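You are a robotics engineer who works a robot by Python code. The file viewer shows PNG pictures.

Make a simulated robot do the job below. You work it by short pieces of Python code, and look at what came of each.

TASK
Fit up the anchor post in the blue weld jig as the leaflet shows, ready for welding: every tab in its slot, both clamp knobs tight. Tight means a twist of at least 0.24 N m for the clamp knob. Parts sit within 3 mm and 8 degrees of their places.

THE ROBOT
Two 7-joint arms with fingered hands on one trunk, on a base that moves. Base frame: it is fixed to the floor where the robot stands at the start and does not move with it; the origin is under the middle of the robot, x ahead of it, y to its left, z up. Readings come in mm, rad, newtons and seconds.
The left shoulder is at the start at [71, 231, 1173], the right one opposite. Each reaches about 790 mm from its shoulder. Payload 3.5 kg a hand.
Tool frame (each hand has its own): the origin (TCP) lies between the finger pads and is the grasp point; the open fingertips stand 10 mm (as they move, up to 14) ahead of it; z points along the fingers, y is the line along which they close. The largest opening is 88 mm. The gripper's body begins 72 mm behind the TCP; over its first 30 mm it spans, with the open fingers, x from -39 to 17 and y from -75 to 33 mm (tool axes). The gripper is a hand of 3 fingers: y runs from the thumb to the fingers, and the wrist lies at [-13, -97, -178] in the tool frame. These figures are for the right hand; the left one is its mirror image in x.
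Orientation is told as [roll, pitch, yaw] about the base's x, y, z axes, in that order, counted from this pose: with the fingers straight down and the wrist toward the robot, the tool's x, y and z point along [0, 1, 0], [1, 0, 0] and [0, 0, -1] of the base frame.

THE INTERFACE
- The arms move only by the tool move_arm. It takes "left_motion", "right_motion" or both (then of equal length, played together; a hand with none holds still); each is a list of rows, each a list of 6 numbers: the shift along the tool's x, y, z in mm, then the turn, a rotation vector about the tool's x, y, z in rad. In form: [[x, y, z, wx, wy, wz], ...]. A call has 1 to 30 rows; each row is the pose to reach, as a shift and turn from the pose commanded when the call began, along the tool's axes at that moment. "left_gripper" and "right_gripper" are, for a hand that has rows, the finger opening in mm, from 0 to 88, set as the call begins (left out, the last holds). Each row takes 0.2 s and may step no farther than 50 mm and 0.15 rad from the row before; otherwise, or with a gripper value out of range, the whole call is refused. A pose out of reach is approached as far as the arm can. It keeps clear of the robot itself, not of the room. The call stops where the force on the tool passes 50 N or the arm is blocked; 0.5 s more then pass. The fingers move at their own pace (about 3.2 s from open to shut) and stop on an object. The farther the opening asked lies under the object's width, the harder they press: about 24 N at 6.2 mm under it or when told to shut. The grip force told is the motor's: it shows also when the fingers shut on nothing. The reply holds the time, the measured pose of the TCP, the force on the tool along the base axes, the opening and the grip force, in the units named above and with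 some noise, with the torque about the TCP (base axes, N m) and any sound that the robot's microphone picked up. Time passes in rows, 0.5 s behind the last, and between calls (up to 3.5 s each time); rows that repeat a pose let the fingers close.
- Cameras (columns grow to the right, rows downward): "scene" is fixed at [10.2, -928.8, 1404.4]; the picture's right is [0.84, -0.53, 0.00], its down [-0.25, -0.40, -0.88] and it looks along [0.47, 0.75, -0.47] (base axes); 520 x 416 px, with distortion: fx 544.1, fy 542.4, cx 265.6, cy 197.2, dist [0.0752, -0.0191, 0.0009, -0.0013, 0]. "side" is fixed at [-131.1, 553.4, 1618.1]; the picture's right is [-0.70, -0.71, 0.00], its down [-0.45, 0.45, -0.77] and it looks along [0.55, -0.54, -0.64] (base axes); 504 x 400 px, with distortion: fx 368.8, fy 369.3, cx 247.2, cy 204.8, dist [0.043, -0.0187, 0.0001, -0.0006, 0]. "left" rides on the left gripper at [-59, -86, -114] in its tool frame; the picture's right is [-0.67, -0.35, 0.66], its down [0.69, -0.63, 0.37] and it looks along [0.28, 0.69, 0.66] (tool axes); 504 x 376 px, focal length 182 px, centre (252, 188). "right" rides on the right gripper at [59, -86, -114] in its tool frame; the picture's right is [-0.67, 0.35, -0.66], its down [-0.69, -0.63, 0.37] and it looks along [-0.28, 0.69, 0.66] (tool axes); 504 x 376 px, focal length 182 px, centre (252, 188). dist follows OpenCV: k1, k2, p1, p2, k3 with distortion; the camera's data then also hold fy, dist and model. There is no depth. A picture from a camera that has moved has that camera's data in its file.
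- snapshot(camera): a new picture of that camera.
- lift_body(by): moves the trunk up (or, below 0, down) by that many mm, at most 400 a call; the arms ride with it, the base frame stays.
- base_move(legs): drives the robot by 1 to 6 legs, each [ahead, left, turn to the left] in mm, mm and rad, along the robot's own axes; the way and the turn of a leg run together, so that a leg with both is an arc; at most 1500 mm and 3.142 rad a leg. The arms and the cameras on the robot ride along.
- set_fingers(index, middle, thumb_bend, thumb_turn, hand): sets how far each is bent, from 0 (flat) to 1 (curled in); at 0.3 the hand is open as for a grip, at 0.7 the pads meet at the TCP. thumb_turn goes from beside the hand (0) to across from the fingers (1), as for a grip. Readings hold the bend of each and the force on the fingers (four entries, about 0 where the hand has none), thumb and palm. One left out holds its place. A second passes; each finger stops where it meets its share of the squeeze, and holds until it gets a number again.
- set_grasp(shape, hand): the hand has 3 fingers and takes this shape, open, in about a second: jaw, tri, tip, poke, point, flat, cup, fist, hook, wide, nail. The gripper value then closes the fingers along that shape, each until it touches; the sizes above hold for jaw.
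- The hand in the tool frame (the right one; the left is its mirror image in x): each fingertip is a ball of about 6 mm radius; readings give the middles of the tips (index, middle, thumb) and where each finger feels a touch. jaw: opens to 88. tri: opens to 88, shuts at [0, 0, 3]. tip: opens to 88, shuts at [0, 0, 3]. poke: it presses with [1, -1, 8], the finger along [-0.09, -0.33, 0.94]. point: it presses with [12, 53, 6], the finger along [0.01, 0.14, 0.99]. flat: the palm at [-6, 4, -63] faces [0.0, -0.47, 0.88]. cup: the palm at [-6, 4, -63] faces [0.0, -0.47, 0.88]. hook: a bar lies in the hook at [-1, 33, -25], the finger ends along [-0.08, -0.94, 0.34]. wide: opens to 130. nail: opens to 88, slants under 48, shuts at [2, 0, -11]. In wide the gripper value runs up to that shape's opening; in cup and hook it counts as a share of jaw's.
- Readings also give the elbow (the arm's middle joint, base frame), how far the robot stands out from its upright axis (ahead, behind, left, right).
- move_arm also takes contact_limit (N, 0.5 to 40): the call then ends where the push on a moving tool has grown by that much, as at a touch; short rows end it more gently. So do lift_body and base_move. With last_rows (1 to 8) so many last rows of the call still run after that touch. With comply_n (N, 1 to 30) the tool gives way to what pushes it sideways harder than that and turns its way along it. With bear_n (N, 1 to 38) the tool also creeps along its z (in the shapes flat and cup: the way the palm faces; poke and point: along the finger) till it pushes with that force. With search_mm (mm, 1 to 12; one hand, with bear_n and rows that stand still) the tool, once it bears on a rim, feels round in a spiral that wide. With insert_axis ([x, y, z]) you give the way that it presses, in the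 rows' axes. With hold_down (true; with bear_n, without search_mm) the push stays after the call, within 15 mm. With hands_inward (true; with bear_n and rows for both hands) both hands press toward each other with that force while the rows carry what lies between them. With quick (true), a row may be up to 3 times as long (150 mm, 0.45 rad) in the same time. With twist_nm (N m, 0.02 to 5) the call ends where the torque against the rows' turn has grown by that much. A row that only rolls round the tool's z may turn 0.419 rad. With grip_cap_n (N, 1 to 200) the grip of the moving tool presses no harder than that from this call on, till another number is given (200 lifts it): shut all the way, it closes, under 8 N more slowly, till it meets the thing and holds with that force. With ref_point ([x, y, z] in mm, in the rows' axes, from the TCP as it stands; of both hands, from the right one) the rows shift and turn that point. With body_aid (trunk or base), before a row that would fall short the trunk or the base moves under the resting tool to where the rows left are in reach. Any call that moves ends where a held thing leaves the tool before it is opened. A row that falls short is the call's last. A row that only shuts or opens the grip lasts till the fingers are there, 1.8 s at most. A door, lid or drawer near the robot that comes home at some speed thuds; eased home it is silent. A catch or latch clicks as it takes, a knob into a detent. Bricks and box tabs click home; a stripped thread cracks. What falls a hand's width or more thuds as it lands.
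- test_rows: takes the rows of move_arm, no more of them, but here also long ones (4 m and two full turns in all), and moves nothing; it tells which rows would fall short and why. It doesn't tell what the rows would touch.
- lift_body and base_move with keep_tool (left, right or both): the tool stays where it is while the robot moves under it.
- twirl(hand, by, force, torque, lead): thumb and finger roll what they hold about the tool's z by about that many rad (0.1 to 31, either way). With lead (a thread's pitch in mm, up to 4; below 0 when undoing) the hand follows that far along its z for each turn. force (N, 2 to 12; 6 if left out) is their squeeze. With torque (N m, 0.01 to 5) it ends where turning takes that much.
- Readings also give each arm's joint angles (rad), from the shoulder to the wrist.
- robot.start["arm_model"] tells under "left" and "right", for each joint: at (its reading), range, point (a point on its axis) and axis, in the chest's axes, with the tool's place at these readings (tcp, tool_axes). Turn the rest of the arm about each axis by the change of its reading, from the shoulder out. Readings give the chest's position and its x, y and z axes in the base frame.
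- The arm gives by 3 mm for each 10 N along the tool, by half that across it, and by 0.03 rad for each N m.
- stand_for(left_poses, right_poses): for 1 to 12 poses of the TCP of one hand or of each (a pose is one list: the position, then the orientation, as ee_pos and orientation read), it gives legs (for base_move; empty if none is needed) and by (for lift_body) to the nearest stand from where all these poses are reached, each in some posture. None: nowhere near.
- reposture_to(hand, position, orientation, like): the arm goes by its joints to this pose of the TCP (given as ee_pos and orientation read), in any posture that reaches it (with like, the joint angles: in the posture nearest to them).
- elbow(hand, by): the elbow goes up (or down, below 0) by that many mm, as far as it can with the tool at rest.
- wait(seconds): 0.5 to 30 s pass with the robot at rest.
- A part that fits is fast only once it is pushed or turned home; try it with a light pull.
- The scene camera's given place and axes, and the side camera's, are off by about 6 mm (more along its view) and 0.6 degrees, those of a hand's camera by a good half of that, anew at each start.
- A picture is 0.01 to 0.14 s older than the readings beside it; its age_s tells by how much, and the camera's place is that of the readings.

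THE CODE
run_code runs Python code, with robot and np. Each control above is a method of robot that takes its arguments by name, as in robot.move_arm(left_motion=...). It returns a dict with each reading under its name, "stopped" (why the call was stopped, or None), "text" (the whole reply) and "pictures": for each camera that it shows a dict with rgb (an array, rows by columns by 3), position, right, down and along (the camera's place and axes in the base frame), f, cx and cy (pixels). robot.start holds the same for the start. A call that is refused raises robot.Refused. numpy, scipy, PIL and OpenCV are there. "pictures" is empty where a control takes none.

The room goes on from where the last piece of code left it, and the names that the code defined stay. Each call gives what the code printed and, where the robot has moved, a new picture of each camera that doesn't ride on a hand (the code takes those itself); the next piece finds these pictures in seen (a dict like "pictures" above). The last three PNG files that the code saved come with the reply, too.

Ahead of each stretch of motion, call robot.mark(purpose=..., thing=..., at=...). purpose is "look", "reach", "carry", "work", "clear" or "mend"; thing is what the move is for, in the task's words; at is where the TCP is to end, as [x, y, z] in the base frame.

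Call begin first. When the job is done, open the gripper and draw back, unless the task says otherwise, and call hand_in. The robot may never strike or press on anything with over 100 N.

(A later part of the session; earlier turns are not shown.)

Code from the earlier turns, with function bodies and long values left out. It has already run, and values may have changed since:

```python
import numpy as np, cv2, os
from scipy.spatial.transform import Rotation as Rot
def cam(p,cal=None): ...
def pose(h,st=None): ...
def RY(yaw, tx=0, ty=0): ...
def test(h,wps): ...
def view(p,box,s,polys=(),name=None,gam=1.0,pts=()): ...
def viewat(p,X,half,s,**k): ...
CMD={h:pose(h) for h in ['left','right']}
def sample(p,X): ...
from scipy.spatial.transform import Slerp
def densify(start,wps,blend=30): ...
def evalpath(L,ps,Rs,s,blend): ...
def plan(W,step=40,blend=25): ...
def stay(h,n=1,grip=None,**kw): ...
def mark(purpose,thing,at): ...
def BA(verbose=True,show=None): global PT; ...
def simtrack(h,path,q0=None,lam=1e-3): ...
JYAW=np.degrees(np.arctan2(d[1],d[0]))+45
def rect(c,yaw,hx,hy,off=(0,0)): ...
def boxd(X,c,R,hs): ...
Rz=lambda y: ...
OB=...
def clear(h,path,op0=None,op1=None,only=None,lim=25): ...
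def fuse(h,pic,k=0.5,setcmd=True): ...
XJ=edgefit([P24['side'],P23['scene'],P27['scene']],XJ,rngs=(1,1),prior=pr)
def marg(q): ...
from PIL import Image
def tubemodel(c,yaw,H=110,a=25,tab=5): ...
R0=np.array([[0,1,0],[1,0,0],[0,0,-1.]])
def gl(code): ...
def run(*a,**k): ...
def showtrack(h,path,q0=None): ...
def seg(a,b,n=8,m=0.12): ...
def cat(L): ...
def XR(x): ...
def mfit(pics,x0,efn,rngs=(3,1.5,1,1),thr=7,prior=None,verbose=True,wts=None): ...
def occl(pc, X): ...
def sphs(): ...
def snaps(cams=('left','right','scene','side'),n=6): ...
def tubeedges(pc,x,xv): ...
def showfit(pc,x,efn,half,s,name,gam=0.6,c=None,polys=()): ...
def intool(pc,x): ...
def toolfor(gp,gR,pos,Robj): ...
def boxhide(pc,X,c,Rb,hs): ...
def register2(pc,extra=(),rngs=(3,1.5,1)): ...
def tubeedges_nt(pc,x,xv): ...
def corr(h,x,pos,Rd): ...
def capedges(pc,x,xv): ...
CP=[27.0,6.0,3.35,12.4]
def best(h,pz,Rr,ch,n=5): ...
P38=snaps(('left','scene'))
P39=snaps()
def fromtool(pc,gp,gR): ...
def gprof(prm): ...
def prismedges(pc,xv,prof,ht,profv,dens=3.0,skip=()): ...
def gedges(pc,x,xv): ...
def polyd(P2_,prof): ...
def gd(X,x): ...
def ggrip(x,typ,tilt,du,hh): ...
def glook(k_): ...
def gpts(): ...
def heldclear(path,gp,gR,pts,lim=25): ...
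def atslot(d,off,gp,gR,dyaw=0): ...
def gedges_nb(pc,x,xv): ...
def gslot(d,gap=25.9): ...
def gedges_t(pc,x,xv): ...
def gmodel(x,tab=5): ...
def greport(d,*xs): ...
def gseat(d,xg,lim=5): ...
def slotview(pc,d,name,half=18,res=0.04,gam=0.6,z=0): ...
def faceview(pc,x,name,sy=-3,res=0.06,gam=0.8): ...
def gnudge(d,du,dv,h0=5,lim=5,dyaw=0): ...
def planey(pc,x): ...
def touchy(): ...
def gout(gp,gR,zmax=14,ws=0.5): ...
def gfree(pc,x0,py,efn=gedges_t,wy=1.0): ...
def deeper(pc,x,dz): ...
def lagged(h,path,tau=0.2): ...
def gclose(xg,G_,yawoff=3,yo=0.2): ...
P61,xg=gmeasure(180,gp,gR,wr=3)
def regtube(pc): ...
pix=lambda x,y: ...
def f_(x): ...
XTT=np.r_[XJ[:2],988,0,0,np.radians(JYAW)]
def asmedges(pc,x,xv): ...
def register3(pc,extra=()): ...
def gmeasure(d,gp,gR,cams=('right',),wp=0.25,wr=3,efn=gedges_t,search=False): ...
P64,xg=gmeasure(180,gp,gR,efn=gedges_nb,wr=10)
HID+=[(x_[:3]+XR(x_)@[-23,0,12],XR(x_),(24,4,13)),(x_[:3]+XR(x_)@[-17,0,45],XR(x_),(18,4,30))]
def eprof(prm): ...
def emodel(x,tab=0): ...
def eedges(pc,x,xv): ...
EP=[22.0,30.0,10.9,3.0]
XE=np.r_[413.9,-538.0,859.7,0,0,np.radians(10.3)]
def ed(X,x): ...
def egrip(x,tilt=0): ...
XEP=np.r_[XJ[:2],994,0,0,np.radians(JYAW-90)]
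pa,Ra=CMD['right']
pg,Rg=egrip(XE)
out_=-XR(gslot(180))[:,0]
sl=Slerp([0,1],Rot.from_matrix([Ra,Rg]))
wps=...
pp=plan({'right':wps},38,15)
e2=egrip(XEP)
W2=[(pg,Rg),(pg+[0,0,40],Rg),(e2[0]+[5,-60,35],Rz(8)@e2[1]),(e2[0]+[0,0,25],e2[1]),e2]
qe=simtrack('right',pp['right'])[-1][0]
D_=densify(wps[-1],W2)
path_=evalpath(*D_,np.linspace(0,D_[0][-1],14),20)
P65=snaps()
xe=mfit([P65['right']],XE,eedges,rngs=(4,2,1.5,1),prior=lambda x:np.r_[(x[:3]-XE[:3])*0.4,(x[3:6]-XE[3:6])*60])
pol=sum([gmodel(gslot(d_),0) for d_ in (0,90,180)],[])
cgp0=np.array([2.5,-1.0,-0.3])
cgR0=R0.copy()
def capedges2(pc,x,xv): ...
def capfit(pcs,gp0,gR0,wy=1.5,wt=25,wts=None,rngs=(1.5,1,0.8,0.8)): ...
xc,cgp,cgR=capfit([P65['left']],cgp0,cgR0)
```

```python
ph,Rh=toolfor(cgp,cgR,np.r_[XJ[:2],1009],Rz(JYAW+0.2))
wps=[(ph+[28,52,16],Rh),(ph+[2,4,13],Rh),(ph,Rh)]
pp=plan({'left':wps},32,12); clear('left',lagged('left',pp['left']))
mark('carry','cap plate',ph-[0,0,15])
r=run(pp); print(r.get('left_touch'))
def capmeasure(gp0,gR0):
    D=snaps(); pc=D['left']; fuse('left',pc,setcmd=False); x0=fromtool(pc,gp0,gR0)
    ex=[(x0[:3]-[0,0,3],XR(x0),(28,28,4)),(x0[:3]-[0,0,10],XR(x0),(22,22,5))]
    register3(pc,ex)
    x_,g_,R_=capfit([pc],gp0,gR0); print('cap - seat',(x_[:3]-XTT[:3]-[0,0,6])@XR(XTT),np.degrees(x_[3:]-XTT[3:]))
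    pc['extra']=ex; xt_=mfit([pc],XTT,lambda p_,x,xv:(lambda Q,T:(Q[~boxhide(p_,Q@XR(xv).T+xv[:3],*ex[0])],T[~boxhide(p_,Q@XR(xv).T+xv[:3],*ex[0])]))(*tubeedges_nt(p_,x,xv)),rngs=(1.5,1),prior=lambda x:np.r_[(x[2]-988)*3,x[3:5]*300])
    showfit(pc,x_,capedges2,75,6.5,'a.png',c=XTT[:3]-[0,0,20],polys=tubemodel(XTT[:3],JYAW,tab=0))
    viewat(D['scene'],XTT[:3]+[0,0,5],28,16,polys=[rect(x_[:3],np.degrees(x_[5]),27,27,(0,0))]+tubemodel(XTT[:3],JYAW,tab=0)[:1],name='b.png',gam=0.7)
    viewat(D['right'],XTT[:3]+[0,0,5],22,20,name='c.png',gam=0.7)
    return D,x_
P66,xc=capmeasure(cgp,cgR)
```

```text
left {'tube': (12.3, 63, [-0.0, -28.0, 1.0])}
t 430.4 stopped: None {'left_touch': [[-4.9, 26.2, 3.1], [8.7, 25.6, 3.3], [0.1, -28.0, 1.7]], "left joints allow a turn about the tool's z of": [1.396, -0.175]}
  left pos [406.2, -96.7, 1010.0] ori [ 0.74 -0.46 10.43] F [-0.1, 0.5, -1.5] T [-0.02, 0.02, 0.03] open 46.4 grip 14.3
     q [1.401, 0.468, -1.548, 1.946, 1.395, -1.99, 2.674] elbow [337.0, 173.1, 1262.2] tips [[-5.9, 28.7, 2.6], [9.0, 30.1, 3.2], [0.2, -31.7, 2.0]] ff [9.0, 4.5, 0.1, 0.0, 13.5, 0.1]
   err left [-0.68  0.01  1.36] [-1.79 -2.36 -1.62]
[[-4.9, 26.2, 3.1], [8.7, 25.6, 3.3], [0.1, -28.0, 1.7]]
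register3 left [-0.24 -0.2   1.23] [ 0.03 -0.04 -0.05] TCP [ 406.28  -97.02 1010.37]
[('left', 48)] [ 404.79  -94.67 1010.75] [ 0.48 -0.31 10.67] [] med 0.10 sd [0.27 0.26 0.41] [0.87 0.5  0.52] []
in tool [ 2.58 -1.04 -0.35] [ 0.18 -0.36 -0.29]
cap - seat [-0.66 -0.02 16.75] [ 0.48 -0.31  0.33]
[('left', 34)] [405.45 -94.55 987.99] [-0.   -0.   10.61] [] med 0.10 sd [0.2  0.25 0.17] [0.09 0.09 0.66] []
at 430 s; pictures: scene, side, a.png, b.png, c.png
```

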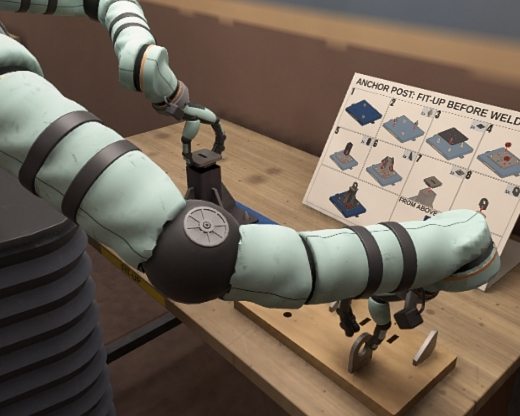

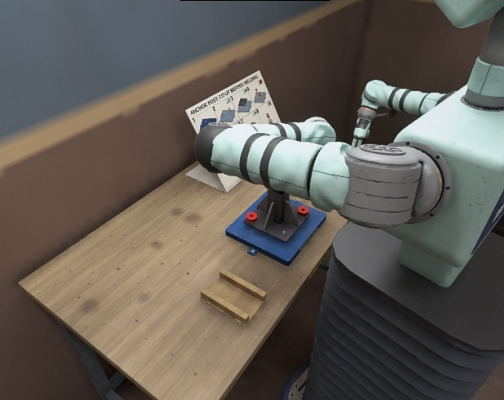

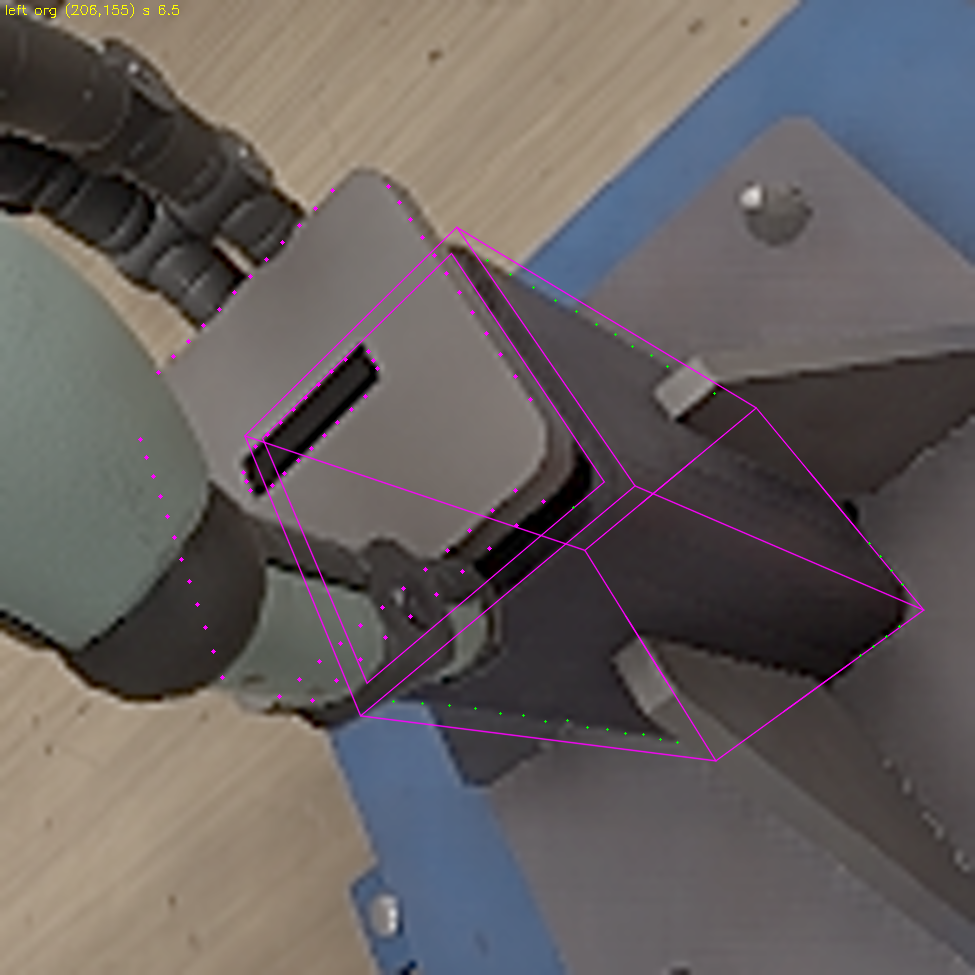

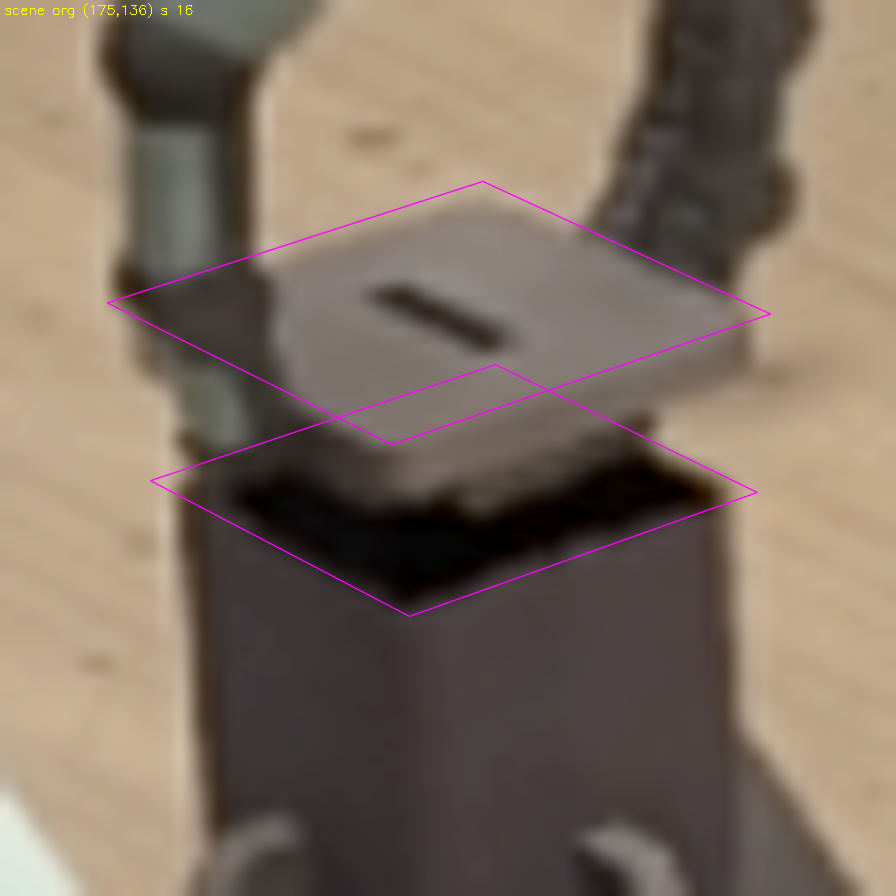

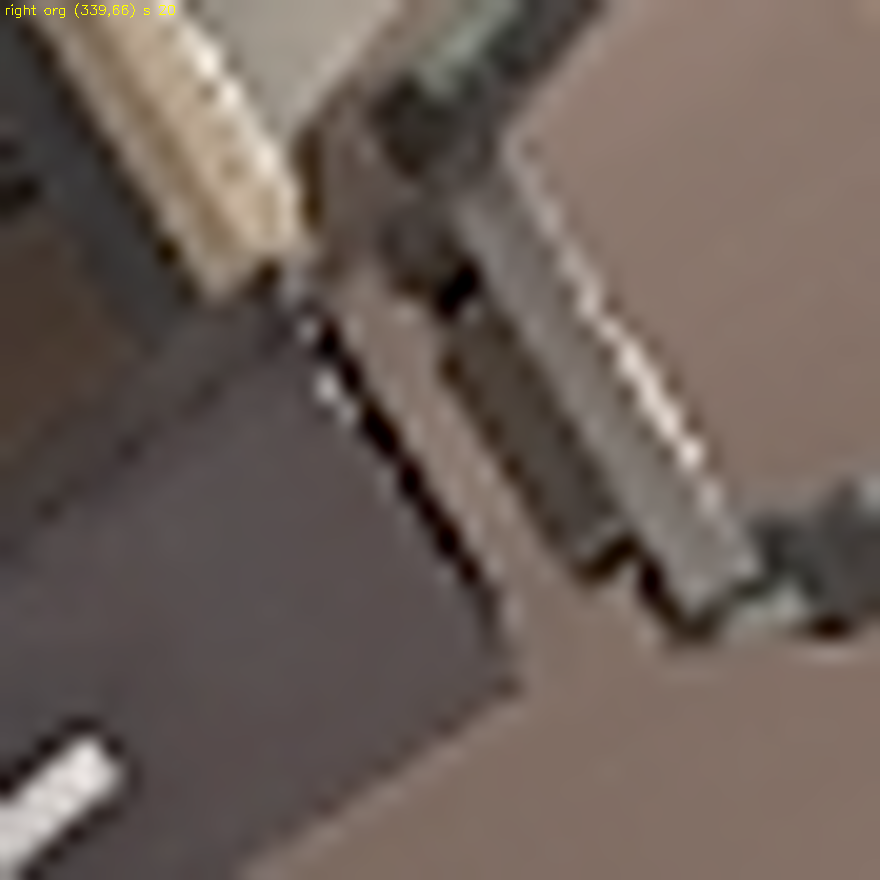

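```python
cgp,cgR=intool(P66['left'],xc)
xd=xc.copy(); xd[:3]+=XR(XTT)@[0.15,0.1,-0.2]; xd[3:5]*=0.6
pe,Re=corr('left',xd,np.r_[XJ[:2],994.0],Rz(JYAW+0.2)); print('expected',pose('left')[0]+pe-CMD['left'][0])
r=run({'left':[(pe+[0,0,dz],Re) for dz in (14,11,9,7.5,6,4,2,0.5,-0.7,-1.7,-2.7,-3.7)]},contact_limit=5)
print(r.get('left_touch'))
P67,xc=capmeasure(cgp,cgR)
```

```text
expected [406.71 -96.7  993.46]
t 433.3 stopped: stopped in row 12 (left hand): the force on the tool changed by as much as was asked; the commanded pose now lies on the row's line, as far along as the tool got {'left_touch': [[-4.6, 25.6, 3.2], [8.6, 26.0, 4.1], [-0.1, -28.3, 3.6]], "left joints allow a turn about the tool's z of": [1.396, -0.175], 'stopped in row 12 (left hand)': "the force on the tool changed by as much as was asked; the commanded pose now lies on the row's line, as far along as the tool got"}
  left pos [407.2, -97.2, 993.4] ori [ 0.63 -0.11 10.54] F [0.4, 0.1, 0.4] T [0.02, -0.03, 0.0] open 47.5 grip 14.1
     q [1.367, 0.456, -1.562, 1.922, 1.342, -1.958, 2.656] elbow [335.9, 171.3, 1249.9] tips [[-5.9, 28.7, 2.6], [8.5, 30.8, 3.3], [-0.5, -31.8, 3.6]] ff [8.9, 4.4, 0.0, 0.0, 13.0, 0.0]
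[[-4.6, 25.6, 3.2], [8.6, 26.0, 4.1], [-0.1, -28.3, 3.6]]
register3 left [-0.6  -0.26  0.77] [-0.01 -0.12 -0.15] TCP [406.58 -97.42 993.73]
[('left', 46)] [405.09 -94.98 994.28] [ 0.44 -0.16 10.18] [] med 0.10 sd [0.27 0.25 0.41] [0.82 0.47 0.51] []
in tool [ 2.67 -1.03 -0.52] [ 0.01 -0.12  0.17]
cap - seat [-0.43 -0.38  0.28] [ 0.44 -0.16 -0.16]
[('left', 28)] [405.51 -94.56 987.99] [-0.01  0.01 10.47] [] med 0.09 sd [0.22 0.26 0.17] [0.1  0.09 0.67] []
at 433 s; pictures: scene, side, a.png, b.png, c.png
```

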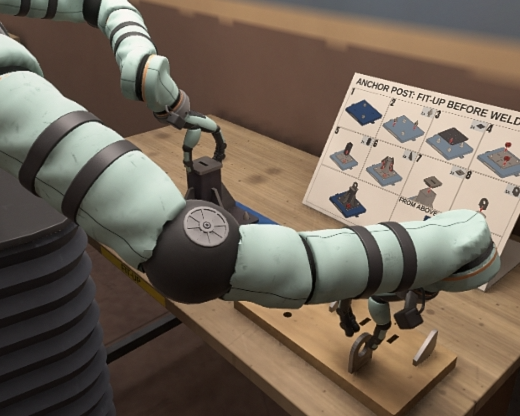

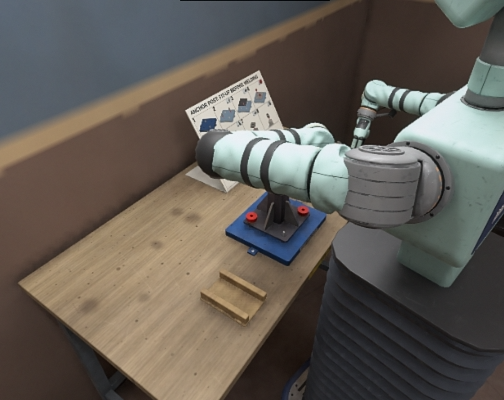

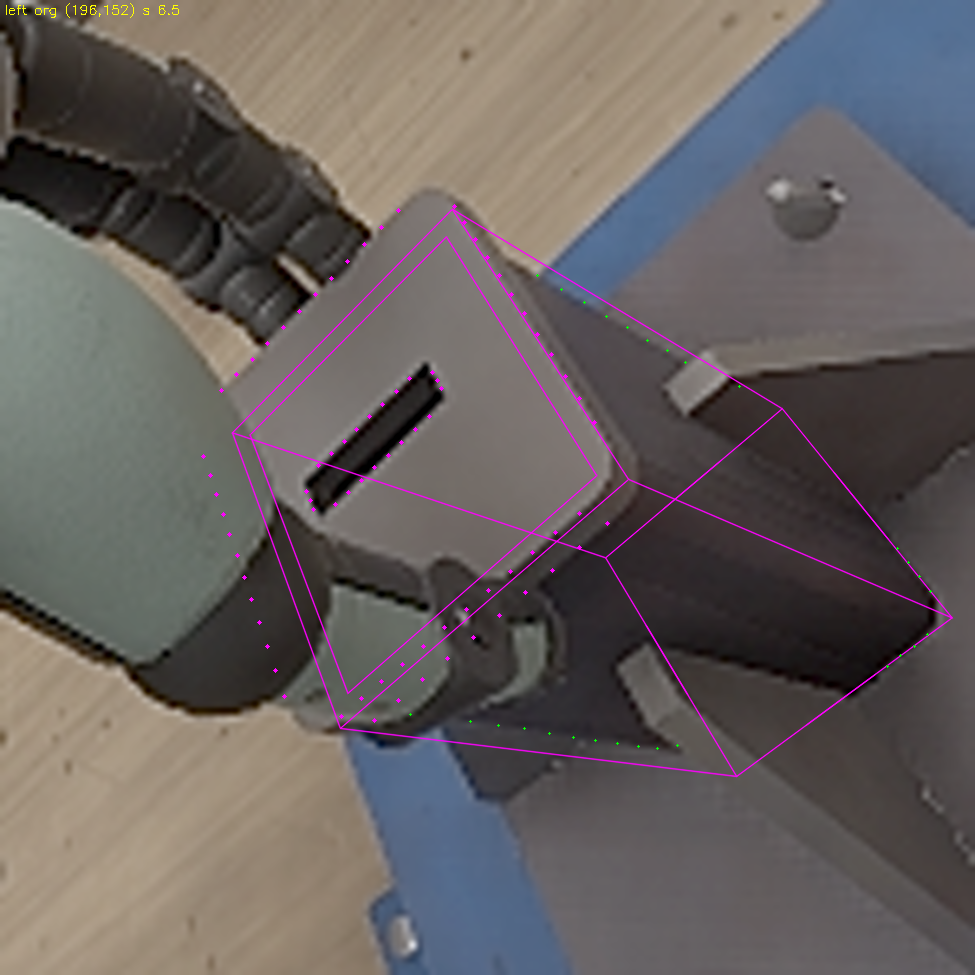

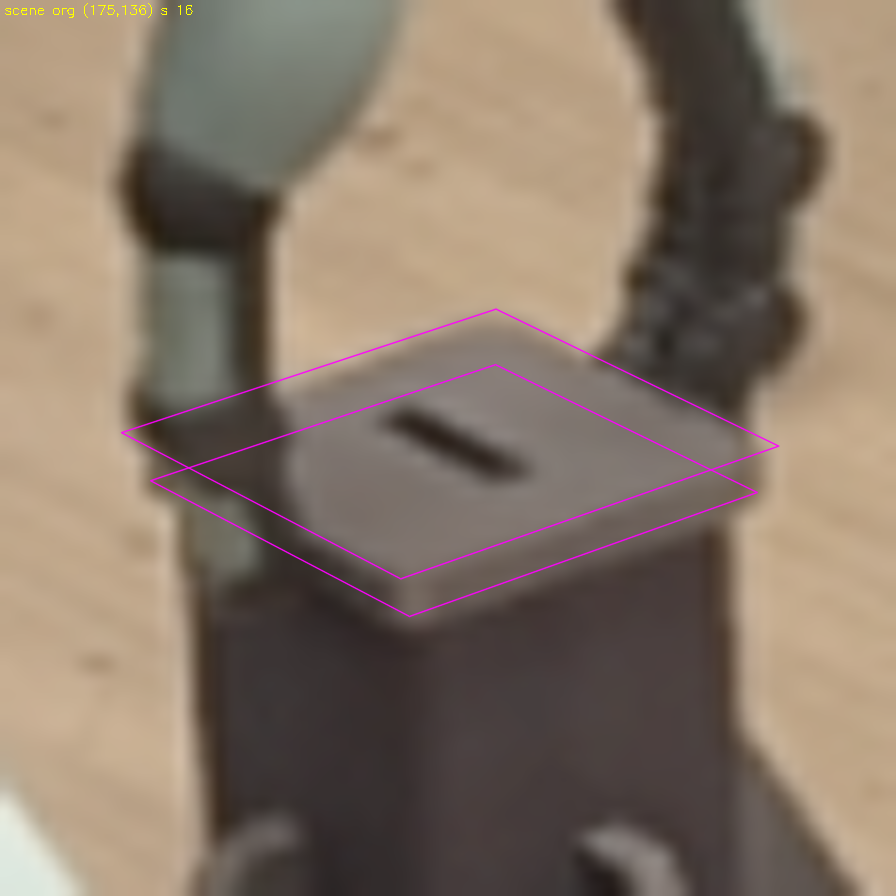

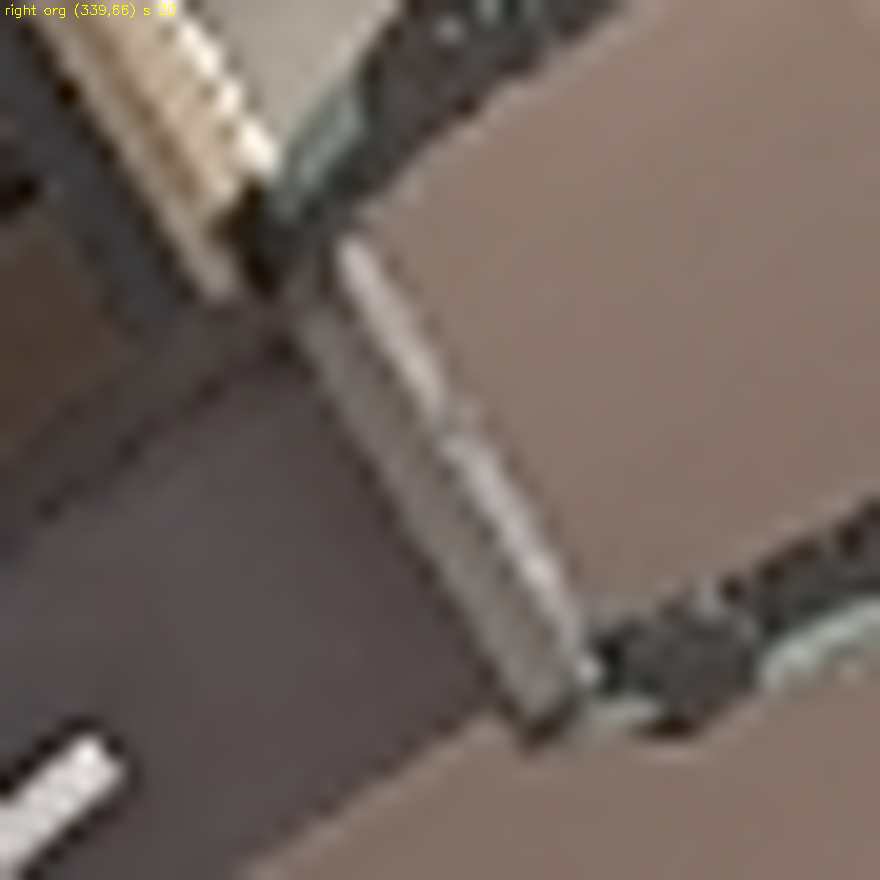

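```python
def leaf(pc,name,box=(0,420,0,305),res=0.36):
    o=PT['lfL']; ex_=(PT['lfR']-o); ex_/=np.linalg.norm(ex_); ey_=PT['lfTL']-o; ey_-=ex_*(ey_@ex_); ey_/=np.linalg.norm(ey_)
    U,V=np.meshgrid(np.arange(box[0],box[1],res),np.arange(box[3],box[2],-res))
    Image.fromarray(np.clip(sample(pc,o+U[...,None]*ex_+V[...,None]*ey_),0,255).astype(np.uint8)).save(name)
leaf(P64['scene'],'a.png')
leaf(P64['scene'],'b.png',box=(240,380,0,110),res=0.15)
leaf(P64['scene'],'c.png',box=(40,215,0,195),res=0.2)
```

```text
at 433 s; pictures: a.png, b.png, c.png
```

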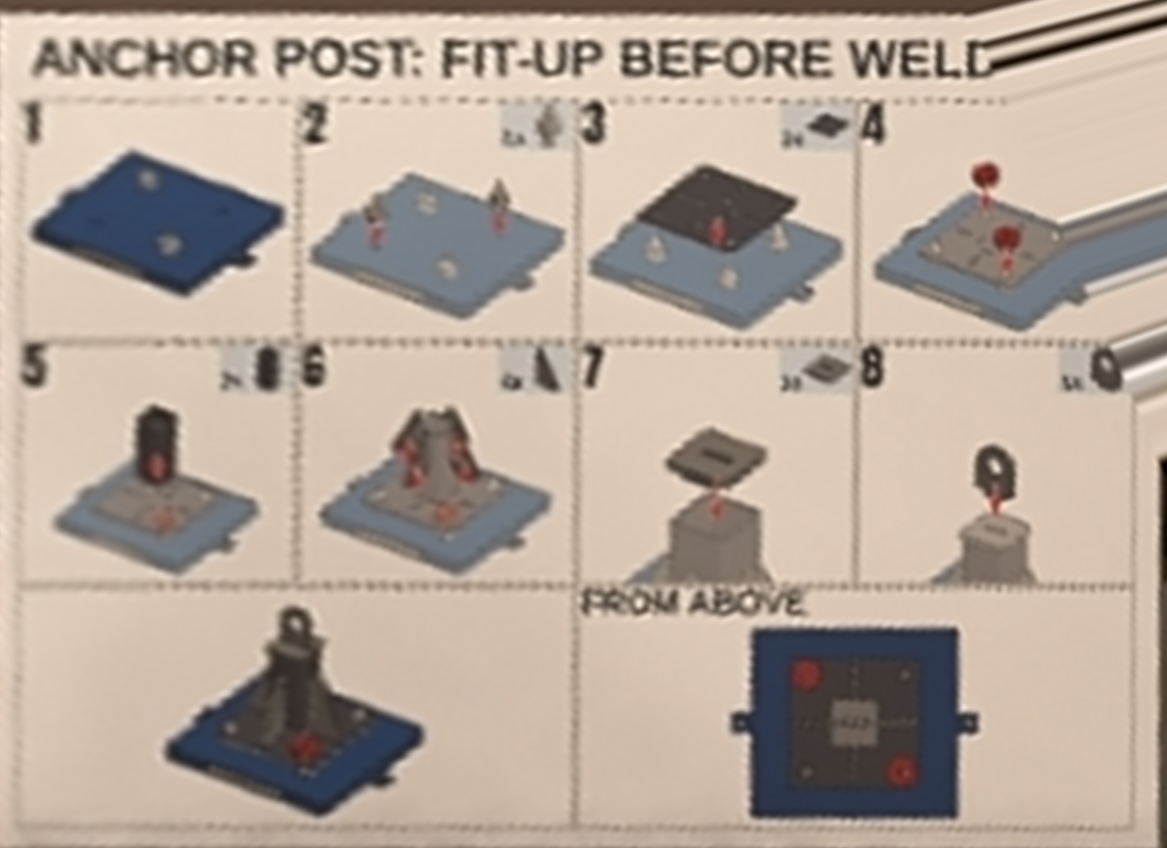

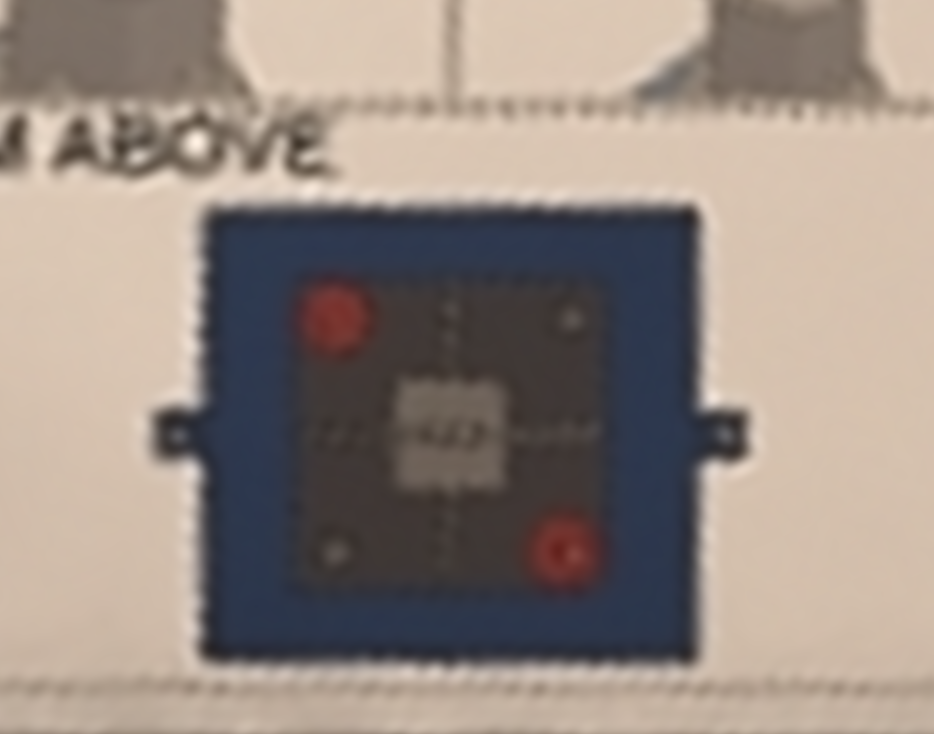

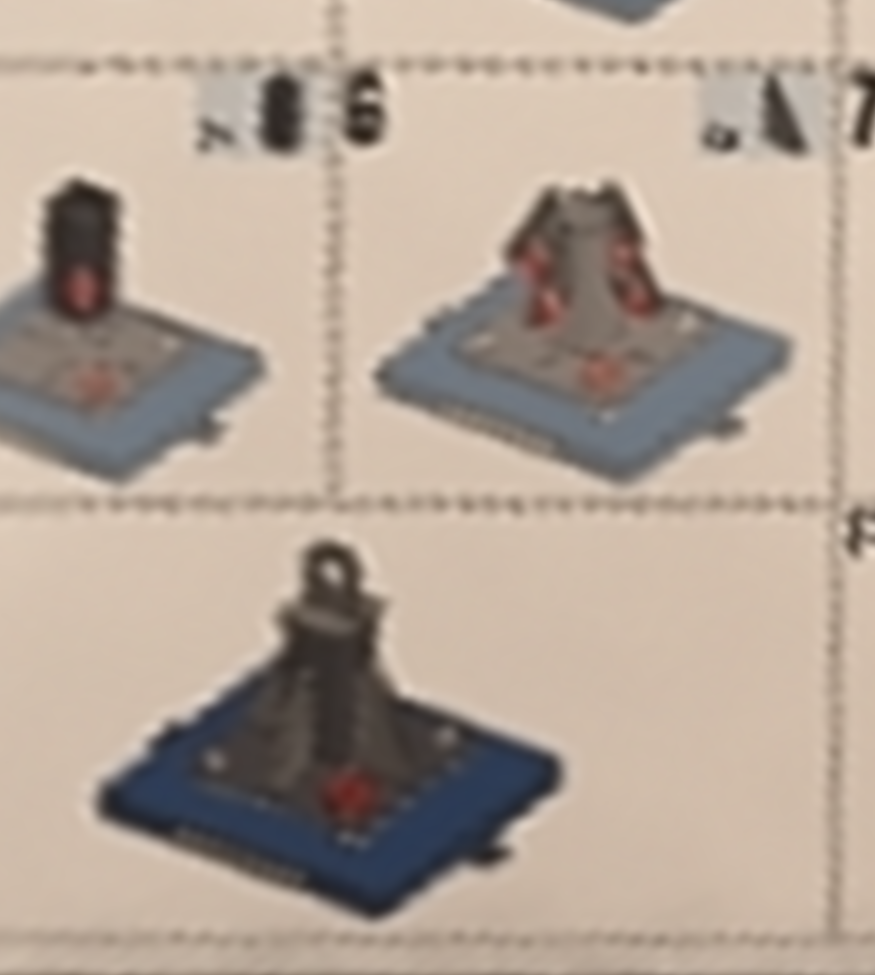

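```python
OB['cap']=lambda X:boxd(X,np.r_[XJ[:2],991.],Rz(JYAW),np.array([27,27,3.]))
HID.append((np.r_[XJ[:2],991],Rz(JYAW),(27.5,27.5,3.5)))
pa,Ra=CMD['left']; rest=np.array([430,140,1060.])
wps=[(pa+[0,0,38],Ra),(rest,RY(-50))]
pp=plan({'left':wps},38,15)
m_=clear('left',lagged('left',pp['left']),70,70,lim=30); clear('left',pp['left'],70,70,lim=30)
mark('clear','cap plate',rest)
r=stay('left',1,grip=70)
r=run(pp)
xe2=(xe+XE)/2; pg,Rg=egrip(np.r_[xe2[:3],0,0,XE[5]]); pa,Ra=CMD['right']
mark('reach','eye lug',pg)
r=run({'right':[((pa+2*pg)/3,Rg)]+[(pg,Rg)]*5},{'right':0},grip_cap_n=13)
print(r.get('right_touch'))
P68=snaps(); fuse('right',P68['right'],setcmd=False)
xe=mfit([P68['right']],xe,eedges,rngs=(4,2,1.5,1),prior=lambda x:np.r_[(x[:3]-XE[:3])*0.4,(x[3:6]-XE[3:6])*10]); gp,gR=intool(P68['right'],xe)
print('touch in eye',(np.array(r['right_touch'])-gp)@gR)
showfit(P68['right'],xe,eedges,50,9,'a.png',0.7)
view(P68['left'],(0,0,504,376),2,name='b.png',gam=0.7)
```

```text
left {'tube': (7.9, 0, [-0.0, -40.0, 1.0]), 'cap': (3.9, 0, [1.0, -39.0, -5.0])}
left {'tube': (13.9, 0, [-0.0, -40.0, 1.0]), 'cap': (8.3, 0, [-0.0, -40.0, 1.0])}
t 434.5 stopped: None {'left_mean force': [0.0, -0.03, 0.13], 'right_mean force': [0.05, 0.07, 0.1], "left joints allow a turn about the tool's z of": [1.396, -0.175]}
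  left pos [407.2, -97.2, 993.6] ori [ 0.63  0.   10.54] F [-0.1, 0.2, -0.3] T [0.0, 0.02, 0.03] open 70.1 grip 0.0
     q [1.365, 0.457, -1.562, 1.918, 1.339, -1.955, 2.651] elbow [333.5, 174.1, 1249.0] tips [[-5.3, 40.8, 3.3], [9.0, 40.6, 2.9], [0.3, -41.4, 2.3]] ff [0.0, 0.1, 0.0, 0.0, 0.0, 0.0]
   err left [0.  0.  0.2] [-0.37  1.97 -0.  ]
t 438.2 stopped: None {"left joints allow a turn about the tool's z of": [1.92, 0.0]}
  left pos [431.5, 138.2, 1058.0] ori [ -0.34   0.   -50.25] F [1.5, -0.5, 0.0] T [-0.01, 0.04, 0.0] open 70.6 grip 0.1
     q [1.264, 1.463, -1.496, 2.049, 1.745, -0.641, 0.12] elbow [181.8, 403.9, 1340.9] tips [[-5.3, 40.8, 3.3], [9.0, 40.6, 2.9], [0.3, -41.4, 2.3]] ff [0.0, 0.0, 0.1, 0.1, 0.0, 0.0]
   err left [ 1.5 -1.8 -2. ] [-3.85  4.6  -4.34]
t 439.8 stopped: None {'left_mean force': [0.01, -0.06, 0.0], 'right_mean force': [-0.2, -0.16, 0.49], 'right_touch': [[7.6, 0.8, 3.5], [-8.4, 2.0, 2.6], [1.0, -4.7, 2.9]], "right joints allow a turn about the tool's z of": [4.712, -2.618]}
  right pos [413.1, -537.2, 907.9] ori [  0.06  -0.06 100.44] F [1.2, -0.2, -0.1] T [-0.02, -0.01, -0.07] open 0.3 grip 13.5
     q [0.494, 0.929, -0.333, 0.969, 2.3, -2.025, -1.264] elbow [167.3, -563.1, 1144.0] tips [[8.5, 3.1, 4.2], [-8.7, 5.7, 2.8], [-0.7, -10.0, 3.0]] ff [10.1, 3.7, 0.1, 0.1, 13.4, 0.0]
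   err right [ 0.51  0.4  -0.86] [0.8  1.16 2.44]
[[7.6, 0.8, 3.5], [-8.4, 2.0, 2.6], [1.0, -4.7, 2.9]]
[('right', 59)] [ 413.1  -538.03  859.7 ] [ 0.49 -0.54 15.11] [] med 0.10 sd [0.25 0.46 0.85] [0.38 0.61 0.52] []
touch in eye [[-7.25  2.53 45.48]
 [ 8.81  2.42 46.22]
 [-1.11 -3.49 46.05]]
at 440 s; pictures: scene, side, a.png, b.png
```

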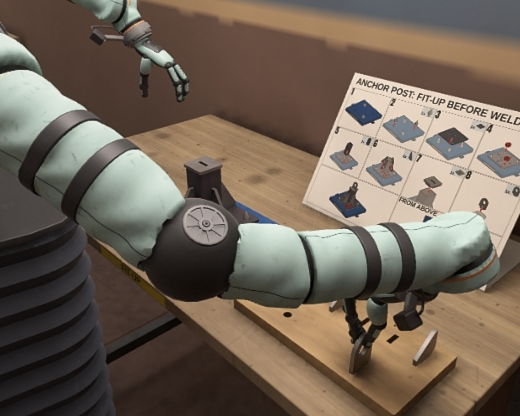

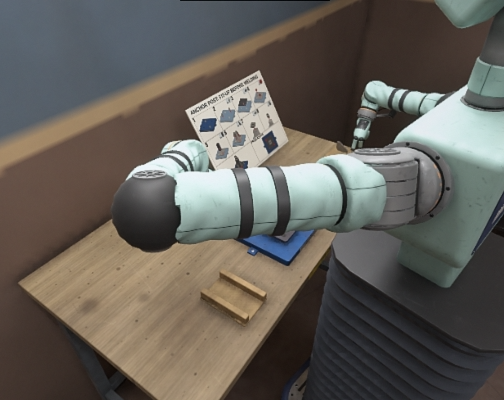

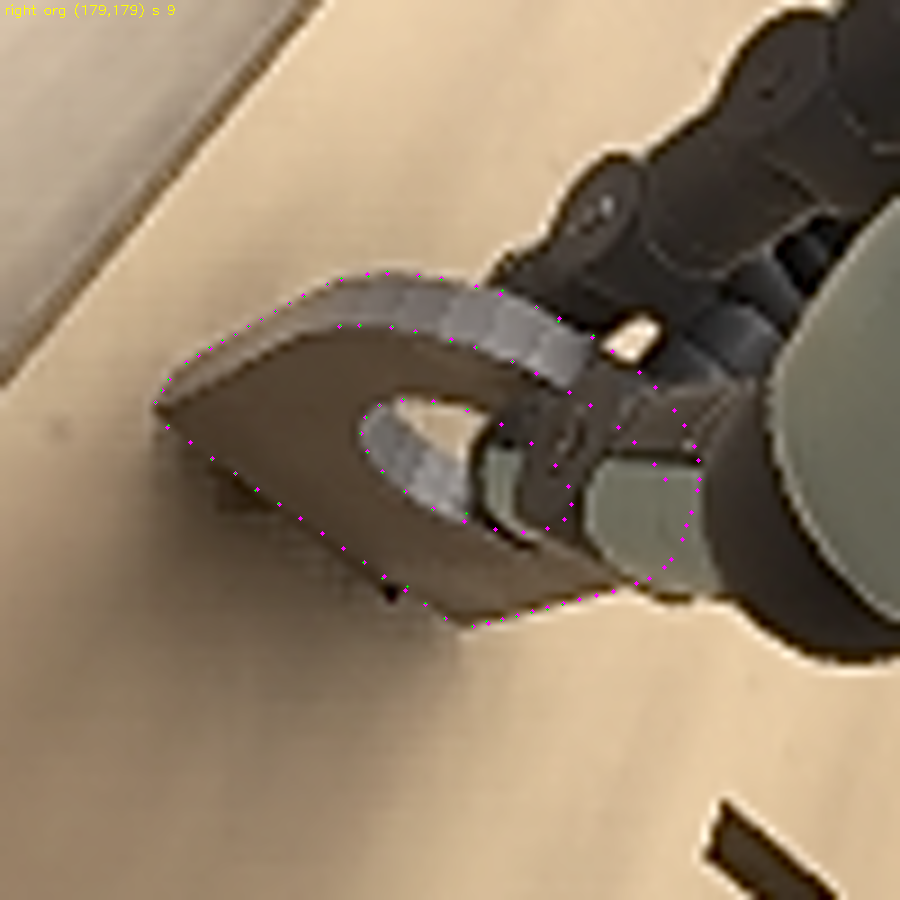

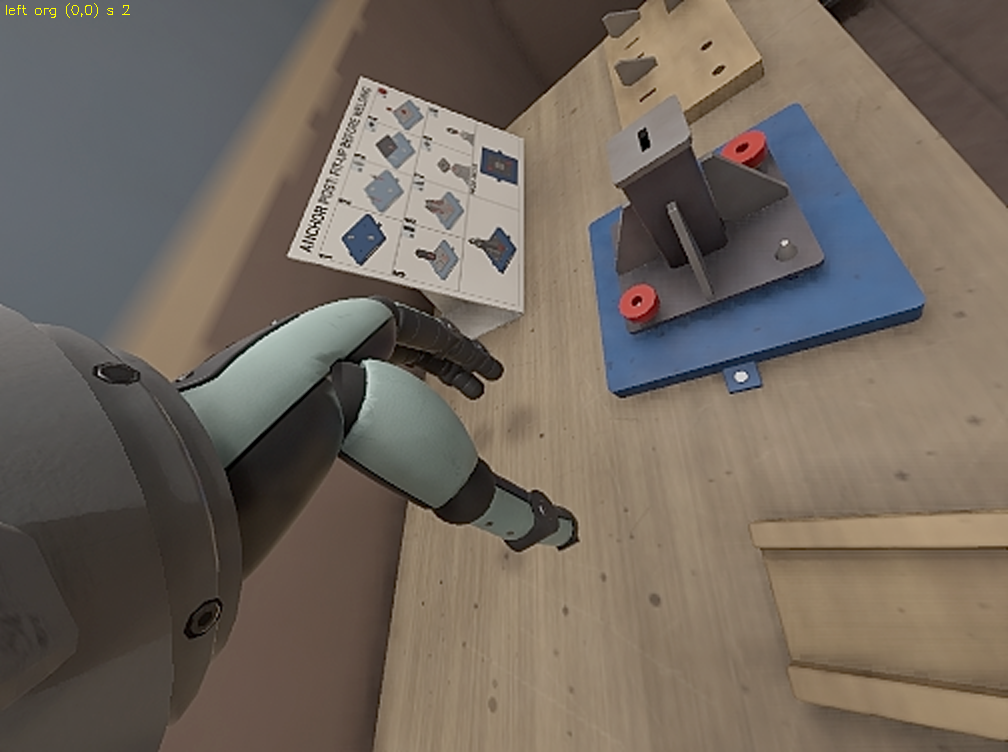

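```python
pa,Ra=CMD['right']
mark('carry','eye lug',egrip(XEP)[0])
r=run({'right':[(pa+[0,0,dz],Ra) for dz in (2,6,14,25,33,37)]},grip_cap_n=11)
print(r.get('right_touch'))
def eedges_t(pc,x,xv,tab=5):
    Q_,T_=eedges(pc,x,xv); Qv,_=eedges(pc,xv,xv); ok=~((Qv[:,2]<0.5)&(abs(Qv[:,0])<15))
    sy=np.sign((XR(xv).T@(cam(pc)[1]-xv[:3]))[1])*2.7
    return cat([(Q_[ok],T_[ok])]+([seg([-10.5,sy,-tab],[10.5,sy,-tab],7,0.05)] if tab else []))
eedges_nb=lambda pc,x,xv:eedges_t(pc,x,xv,0)
P69=snaps(('right','scene')); fuse('right',P69['right'],setcmd=False); x0=fromtool(P69['right'],gp,gR)
xe=mfit([P69['right']],x0,eedges_nb,rngs=(6,4,3,2,1.5,1),prior=lambda x:np.r_[(x[:3]+XR(x)@[0,0,46]-x0[:3]-XR(x0)@[0,0,46])*0.3,(x[3:6]-x0[3:6])*2])
gp,gR=intool(P69['right'],xe); print('touch in eye',(np.array(r['right_touch'])-gp)@gR)
viewat(P69['right'],xe[:3]+[0,0,20],45,10,polys=emodel(xe,5),name='a.png',gam=0.7)
viewat(P69['scene'],xe[:3]+[0,0,10],45,10,polys=emodel(xe,5),name='b.png',gam=0.7)
```

```text
t 441.4 stopped: None {'right_touch': [[6.9, -0.4, 4.5], [-8.9, 3.6, 3.6], [1.2, -4.8, 3.5]], "right joints allow a turn about the tool's z of": [4.712, -2.618]}
  right pos [412.9, -536.5, 945.5] ori [  0.06   0.   100.44] F [-0.5, -0.3, -1.2] T [0.03, 0.04, 0.04] open 0.3 grip 11.1
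     q [0.485, 1.005, -0.335, 1.086, 2.389, -2.059, -1.157] elbow [156.8, -574.5, 1161.5] tips [[8.5, 3.1, 4.2], [-8.7, 5.7, 2.8], [-0.7, -10.0, 3.0]] ff [9.4, 4.2, 0.1, 0.0, 13.5, 0.0]
   err right [ 0.31  1.1  -0.26] [-0.18  0.98  2.43]
[[6.9, -0.4, 4.5], [-8.9, 3.6, 3.6], [1.2, -4.8, 3.5]]
[('right', 53)] [ 411.78 -539.16  896.57] [-0.69  1.28 19.23] [] med 0.06 sd [0.27 0.54 1.  ] [0.42 0.65 0.51] []
touch in eye [[-6.53  1.56 44.32]
 [ 9.68  3.09 45.6 ]
 [-1.59 -3.67 45.37]]
at 441 s; pictures: scene, side, a.png, b.png
```

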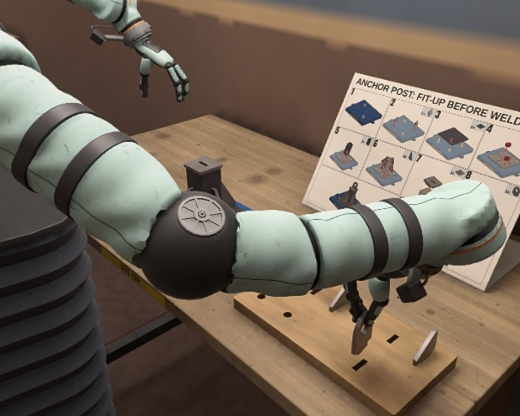

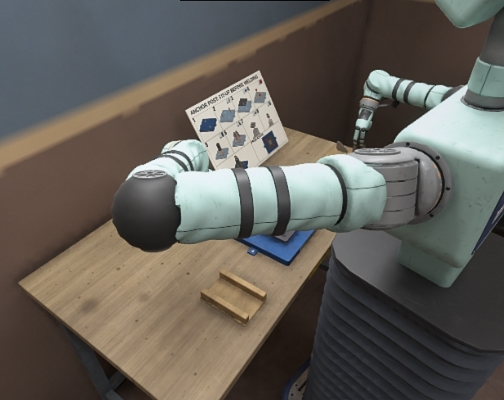

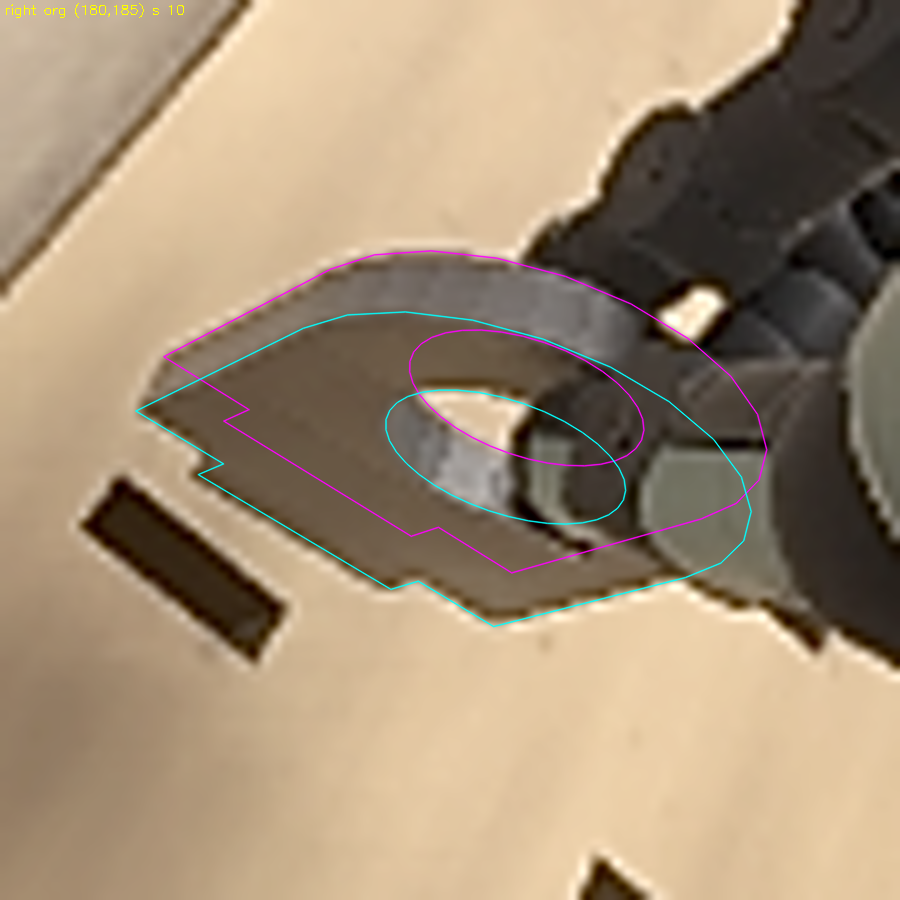

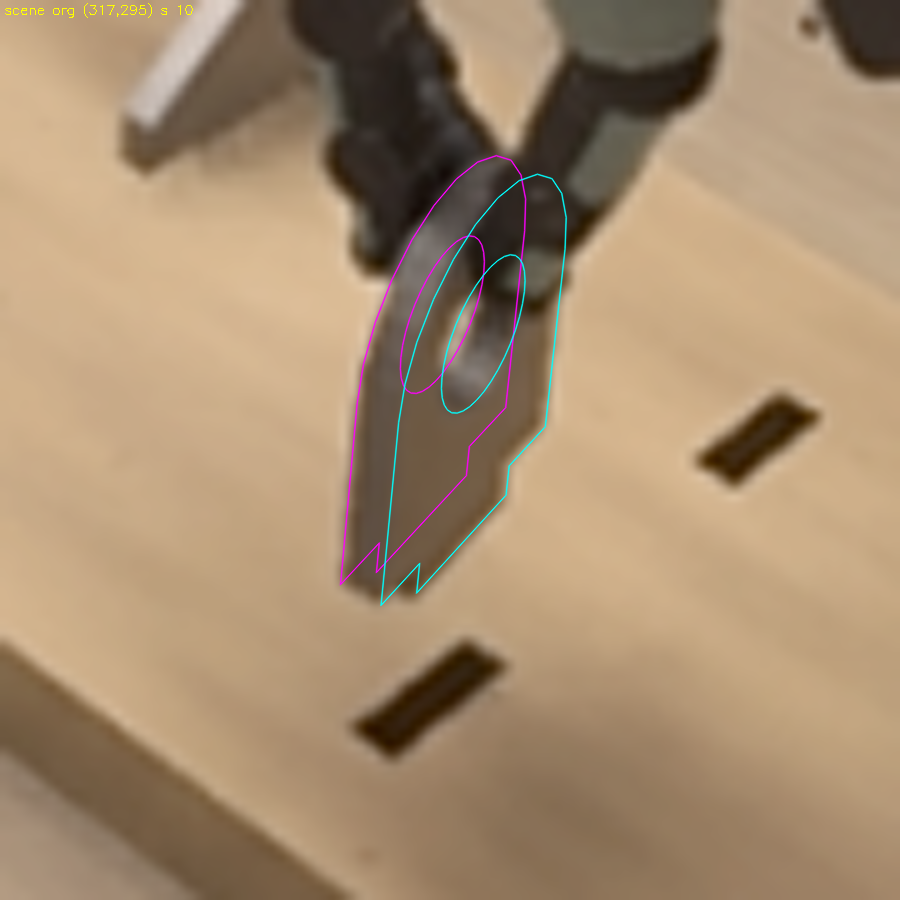

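```python
def epts():
    prof=np.vstack([eprof(EP)[0],[[-12,-5],[0,-5],[12,-5]]]); return np.vstack([np.c_[prof[:,0],np.full(len(prof),s),prof[:,1]] for s in (3,-3)])
def ateye(off,dyaw=0): return toolfor(gp,gR,XEP[:3]+np.array(off,float),Rz(dyaw)@XR(XEP))
wps=[ateye((3,-65,30),6),ateye((0,-5,26)),ateye((0,0,11))]
pp=plan({'right':wps},33,12)
clear('right',pp['right'],0,0,lim=40); heldclear(pp['right'],gp,gR,epts(),40); heldclear(lagged('right',pp['right']),gp,gR,epts(),40)
r=run(pp); print(r.get('right_touch'))
def emeasure(gp,gR,efn=eedges_t,search=False):
    D=snaps(); pc=D['right']; fuse('right',pc,setcmd=False); fuse('left',D['left'],setcmd=False)
    x0=fromtool(pc,gp,gR); ex=[(x0[:3]+[0,0,24],XR(x0),(22,3,29))]
    for c in ('right','left'): register3(D[c],ex)
    x0=fromtool(pc,gp,gR)
    pri=lambda x:np.r_[(x[:3]+XR(x)@[0,0,46]-x0[:3]-XR(x0)@[0,0,46])*0.3,(x[3:6]-x0[3:6])*2]
    x1=mfit([pc],x0,efn,rngs=(6,4,3,2,1.5,1) if search else (2,1.5,1,1),thr=5,prior=pri)
    x2=mfit([pc,D['left']],x1,efn,rngs=(1.5,1,1),thr=5,prior=pri)
    def ce(p_,x,xv):
        Q_,T_=capedges2(p_,x,xv); ok=~boxhide(p_,Q_@XR(xv).T+xv[:3],x2[:3]+XR(x2)@[0,0,24],XR(x2),(22.5,3.5,29.5)); return Q_[ok],T_[ok]
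    xcp=mfit([pc,D['left']],np.r_[XJ[:2],994,0,0,np.radians(JYAW)],ce,rngs=(1.5,1,1),thr=5,prior=lambda x:np.r_[x[3:5]*100])
    for x in (x1,x2): print('eye - cap',(x[:3]-xcp[:3])@XR(XEP),np.degrees(Rot.from_matrix((Rz(-90)@XR(xcp)).T@XR(x)).as_rotvec()))
    sl_=[rect(xcp[:3],np.degrees(xcp[5]),3.4,12.4),rect(xcp[:3],np.degrees(xcp[5]),27,27)]
    showfit(pc,x2,efn,42,11,'a.png',0.7,c=XEP[:3]+[0,0,15],polys=sl_); showfit(D['left'],x2,efn,36,13,'b.png',0.7,c=XEP[:3]+[0,0,15],polys=sl_)
    return D,x2,xcp
P70,xe,xcp=emeasure(gp,gR)
```

```text
right {'eye': (27.8, 0, [0.0, -3.0, 2.0])}
held {'tube': (12.0, 19), 'sh1': (35.4, 4), 'eye': (-0.4, 0), 'cap': (6.0, 19)}
held {'tube': (12.2, 91), 'sh1': (34.2, 21), 'eye': (-2.9, 4), 'cap': (6.2, 91)}
t 446.3 stopped: None {'right_touch': [[7.0, -0.4, 3.7], [-9.1, 1.7, 3.1], [1.9, -5.3, 2.9]], "right joints allow a turn about the tool's z of": [0.175, -3.316]}
  right pos [406.9, -94.5, 1053.7] ori [-1.09 -0.8   1.6 ] F [0.5, 0.3, -0.8] T [0.0, 0.04, 0.05] open 0.3 grip 10.7
     q [0.873, 0.309, -0.925, 2.028, 1.255, -2.47, 2.18] elbow [272.2, -371.4, 1115.5] tips [[8.5, 3.1, 4.2], [-8.7, 5.7, 2.8], [2.3, -8.7, 3.0]] ff [9.9, 3.2, 0.0, 0.0, 13.1, 0.0]
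   err right [ 0.58  0.13 -0.27] [1.04 2.17 1.03]
[[7.0, -0.4, 3.7], [-9.1, 1.7, 3.1], [1.9, -5.3, 2.9]]
register3 right [-0.7   0.19 -1.44] [-0.03 -0.11 -0.06] TCP [ 405.58  -94.62 1051.82]
register3 left [0.14 1.32 0.17] [ 0.02 -0.   -0.02] TCP [ 430.71  141.56 1059.56]
[('right', 60)] [ 404.16  -92.62 1002.91] [ -0.61   1.82 -81.34] [] med 0.11 sd [0.72 0.46 1.14] [0.62 0.94 0.72] []
[('right', 60), ('left', 65)] [ 404.4   -92.83 1002.03] [ -0.87   1.64 -81.5 ] [] med 0.19 sd [0.2  0.29 0.29] [0.32 0.8  0.29] []
[('right', 42), ('left', 60)] [404.69 -94.57 994.4 ] [ 0.07 -0.17 10.15] [] med 0.19 sd [0.14 0.17 0.23] [0.24 0.4  0.41] []
eye - cap [-2.02 -0.17  8.5 ] [-0.66  2.   -1.48]
eye - cap [-1.76  0.03  7.62] [-0.92  1.83 -1.64]
at 446 s; pictures: scene, side, a.png, b.png
```

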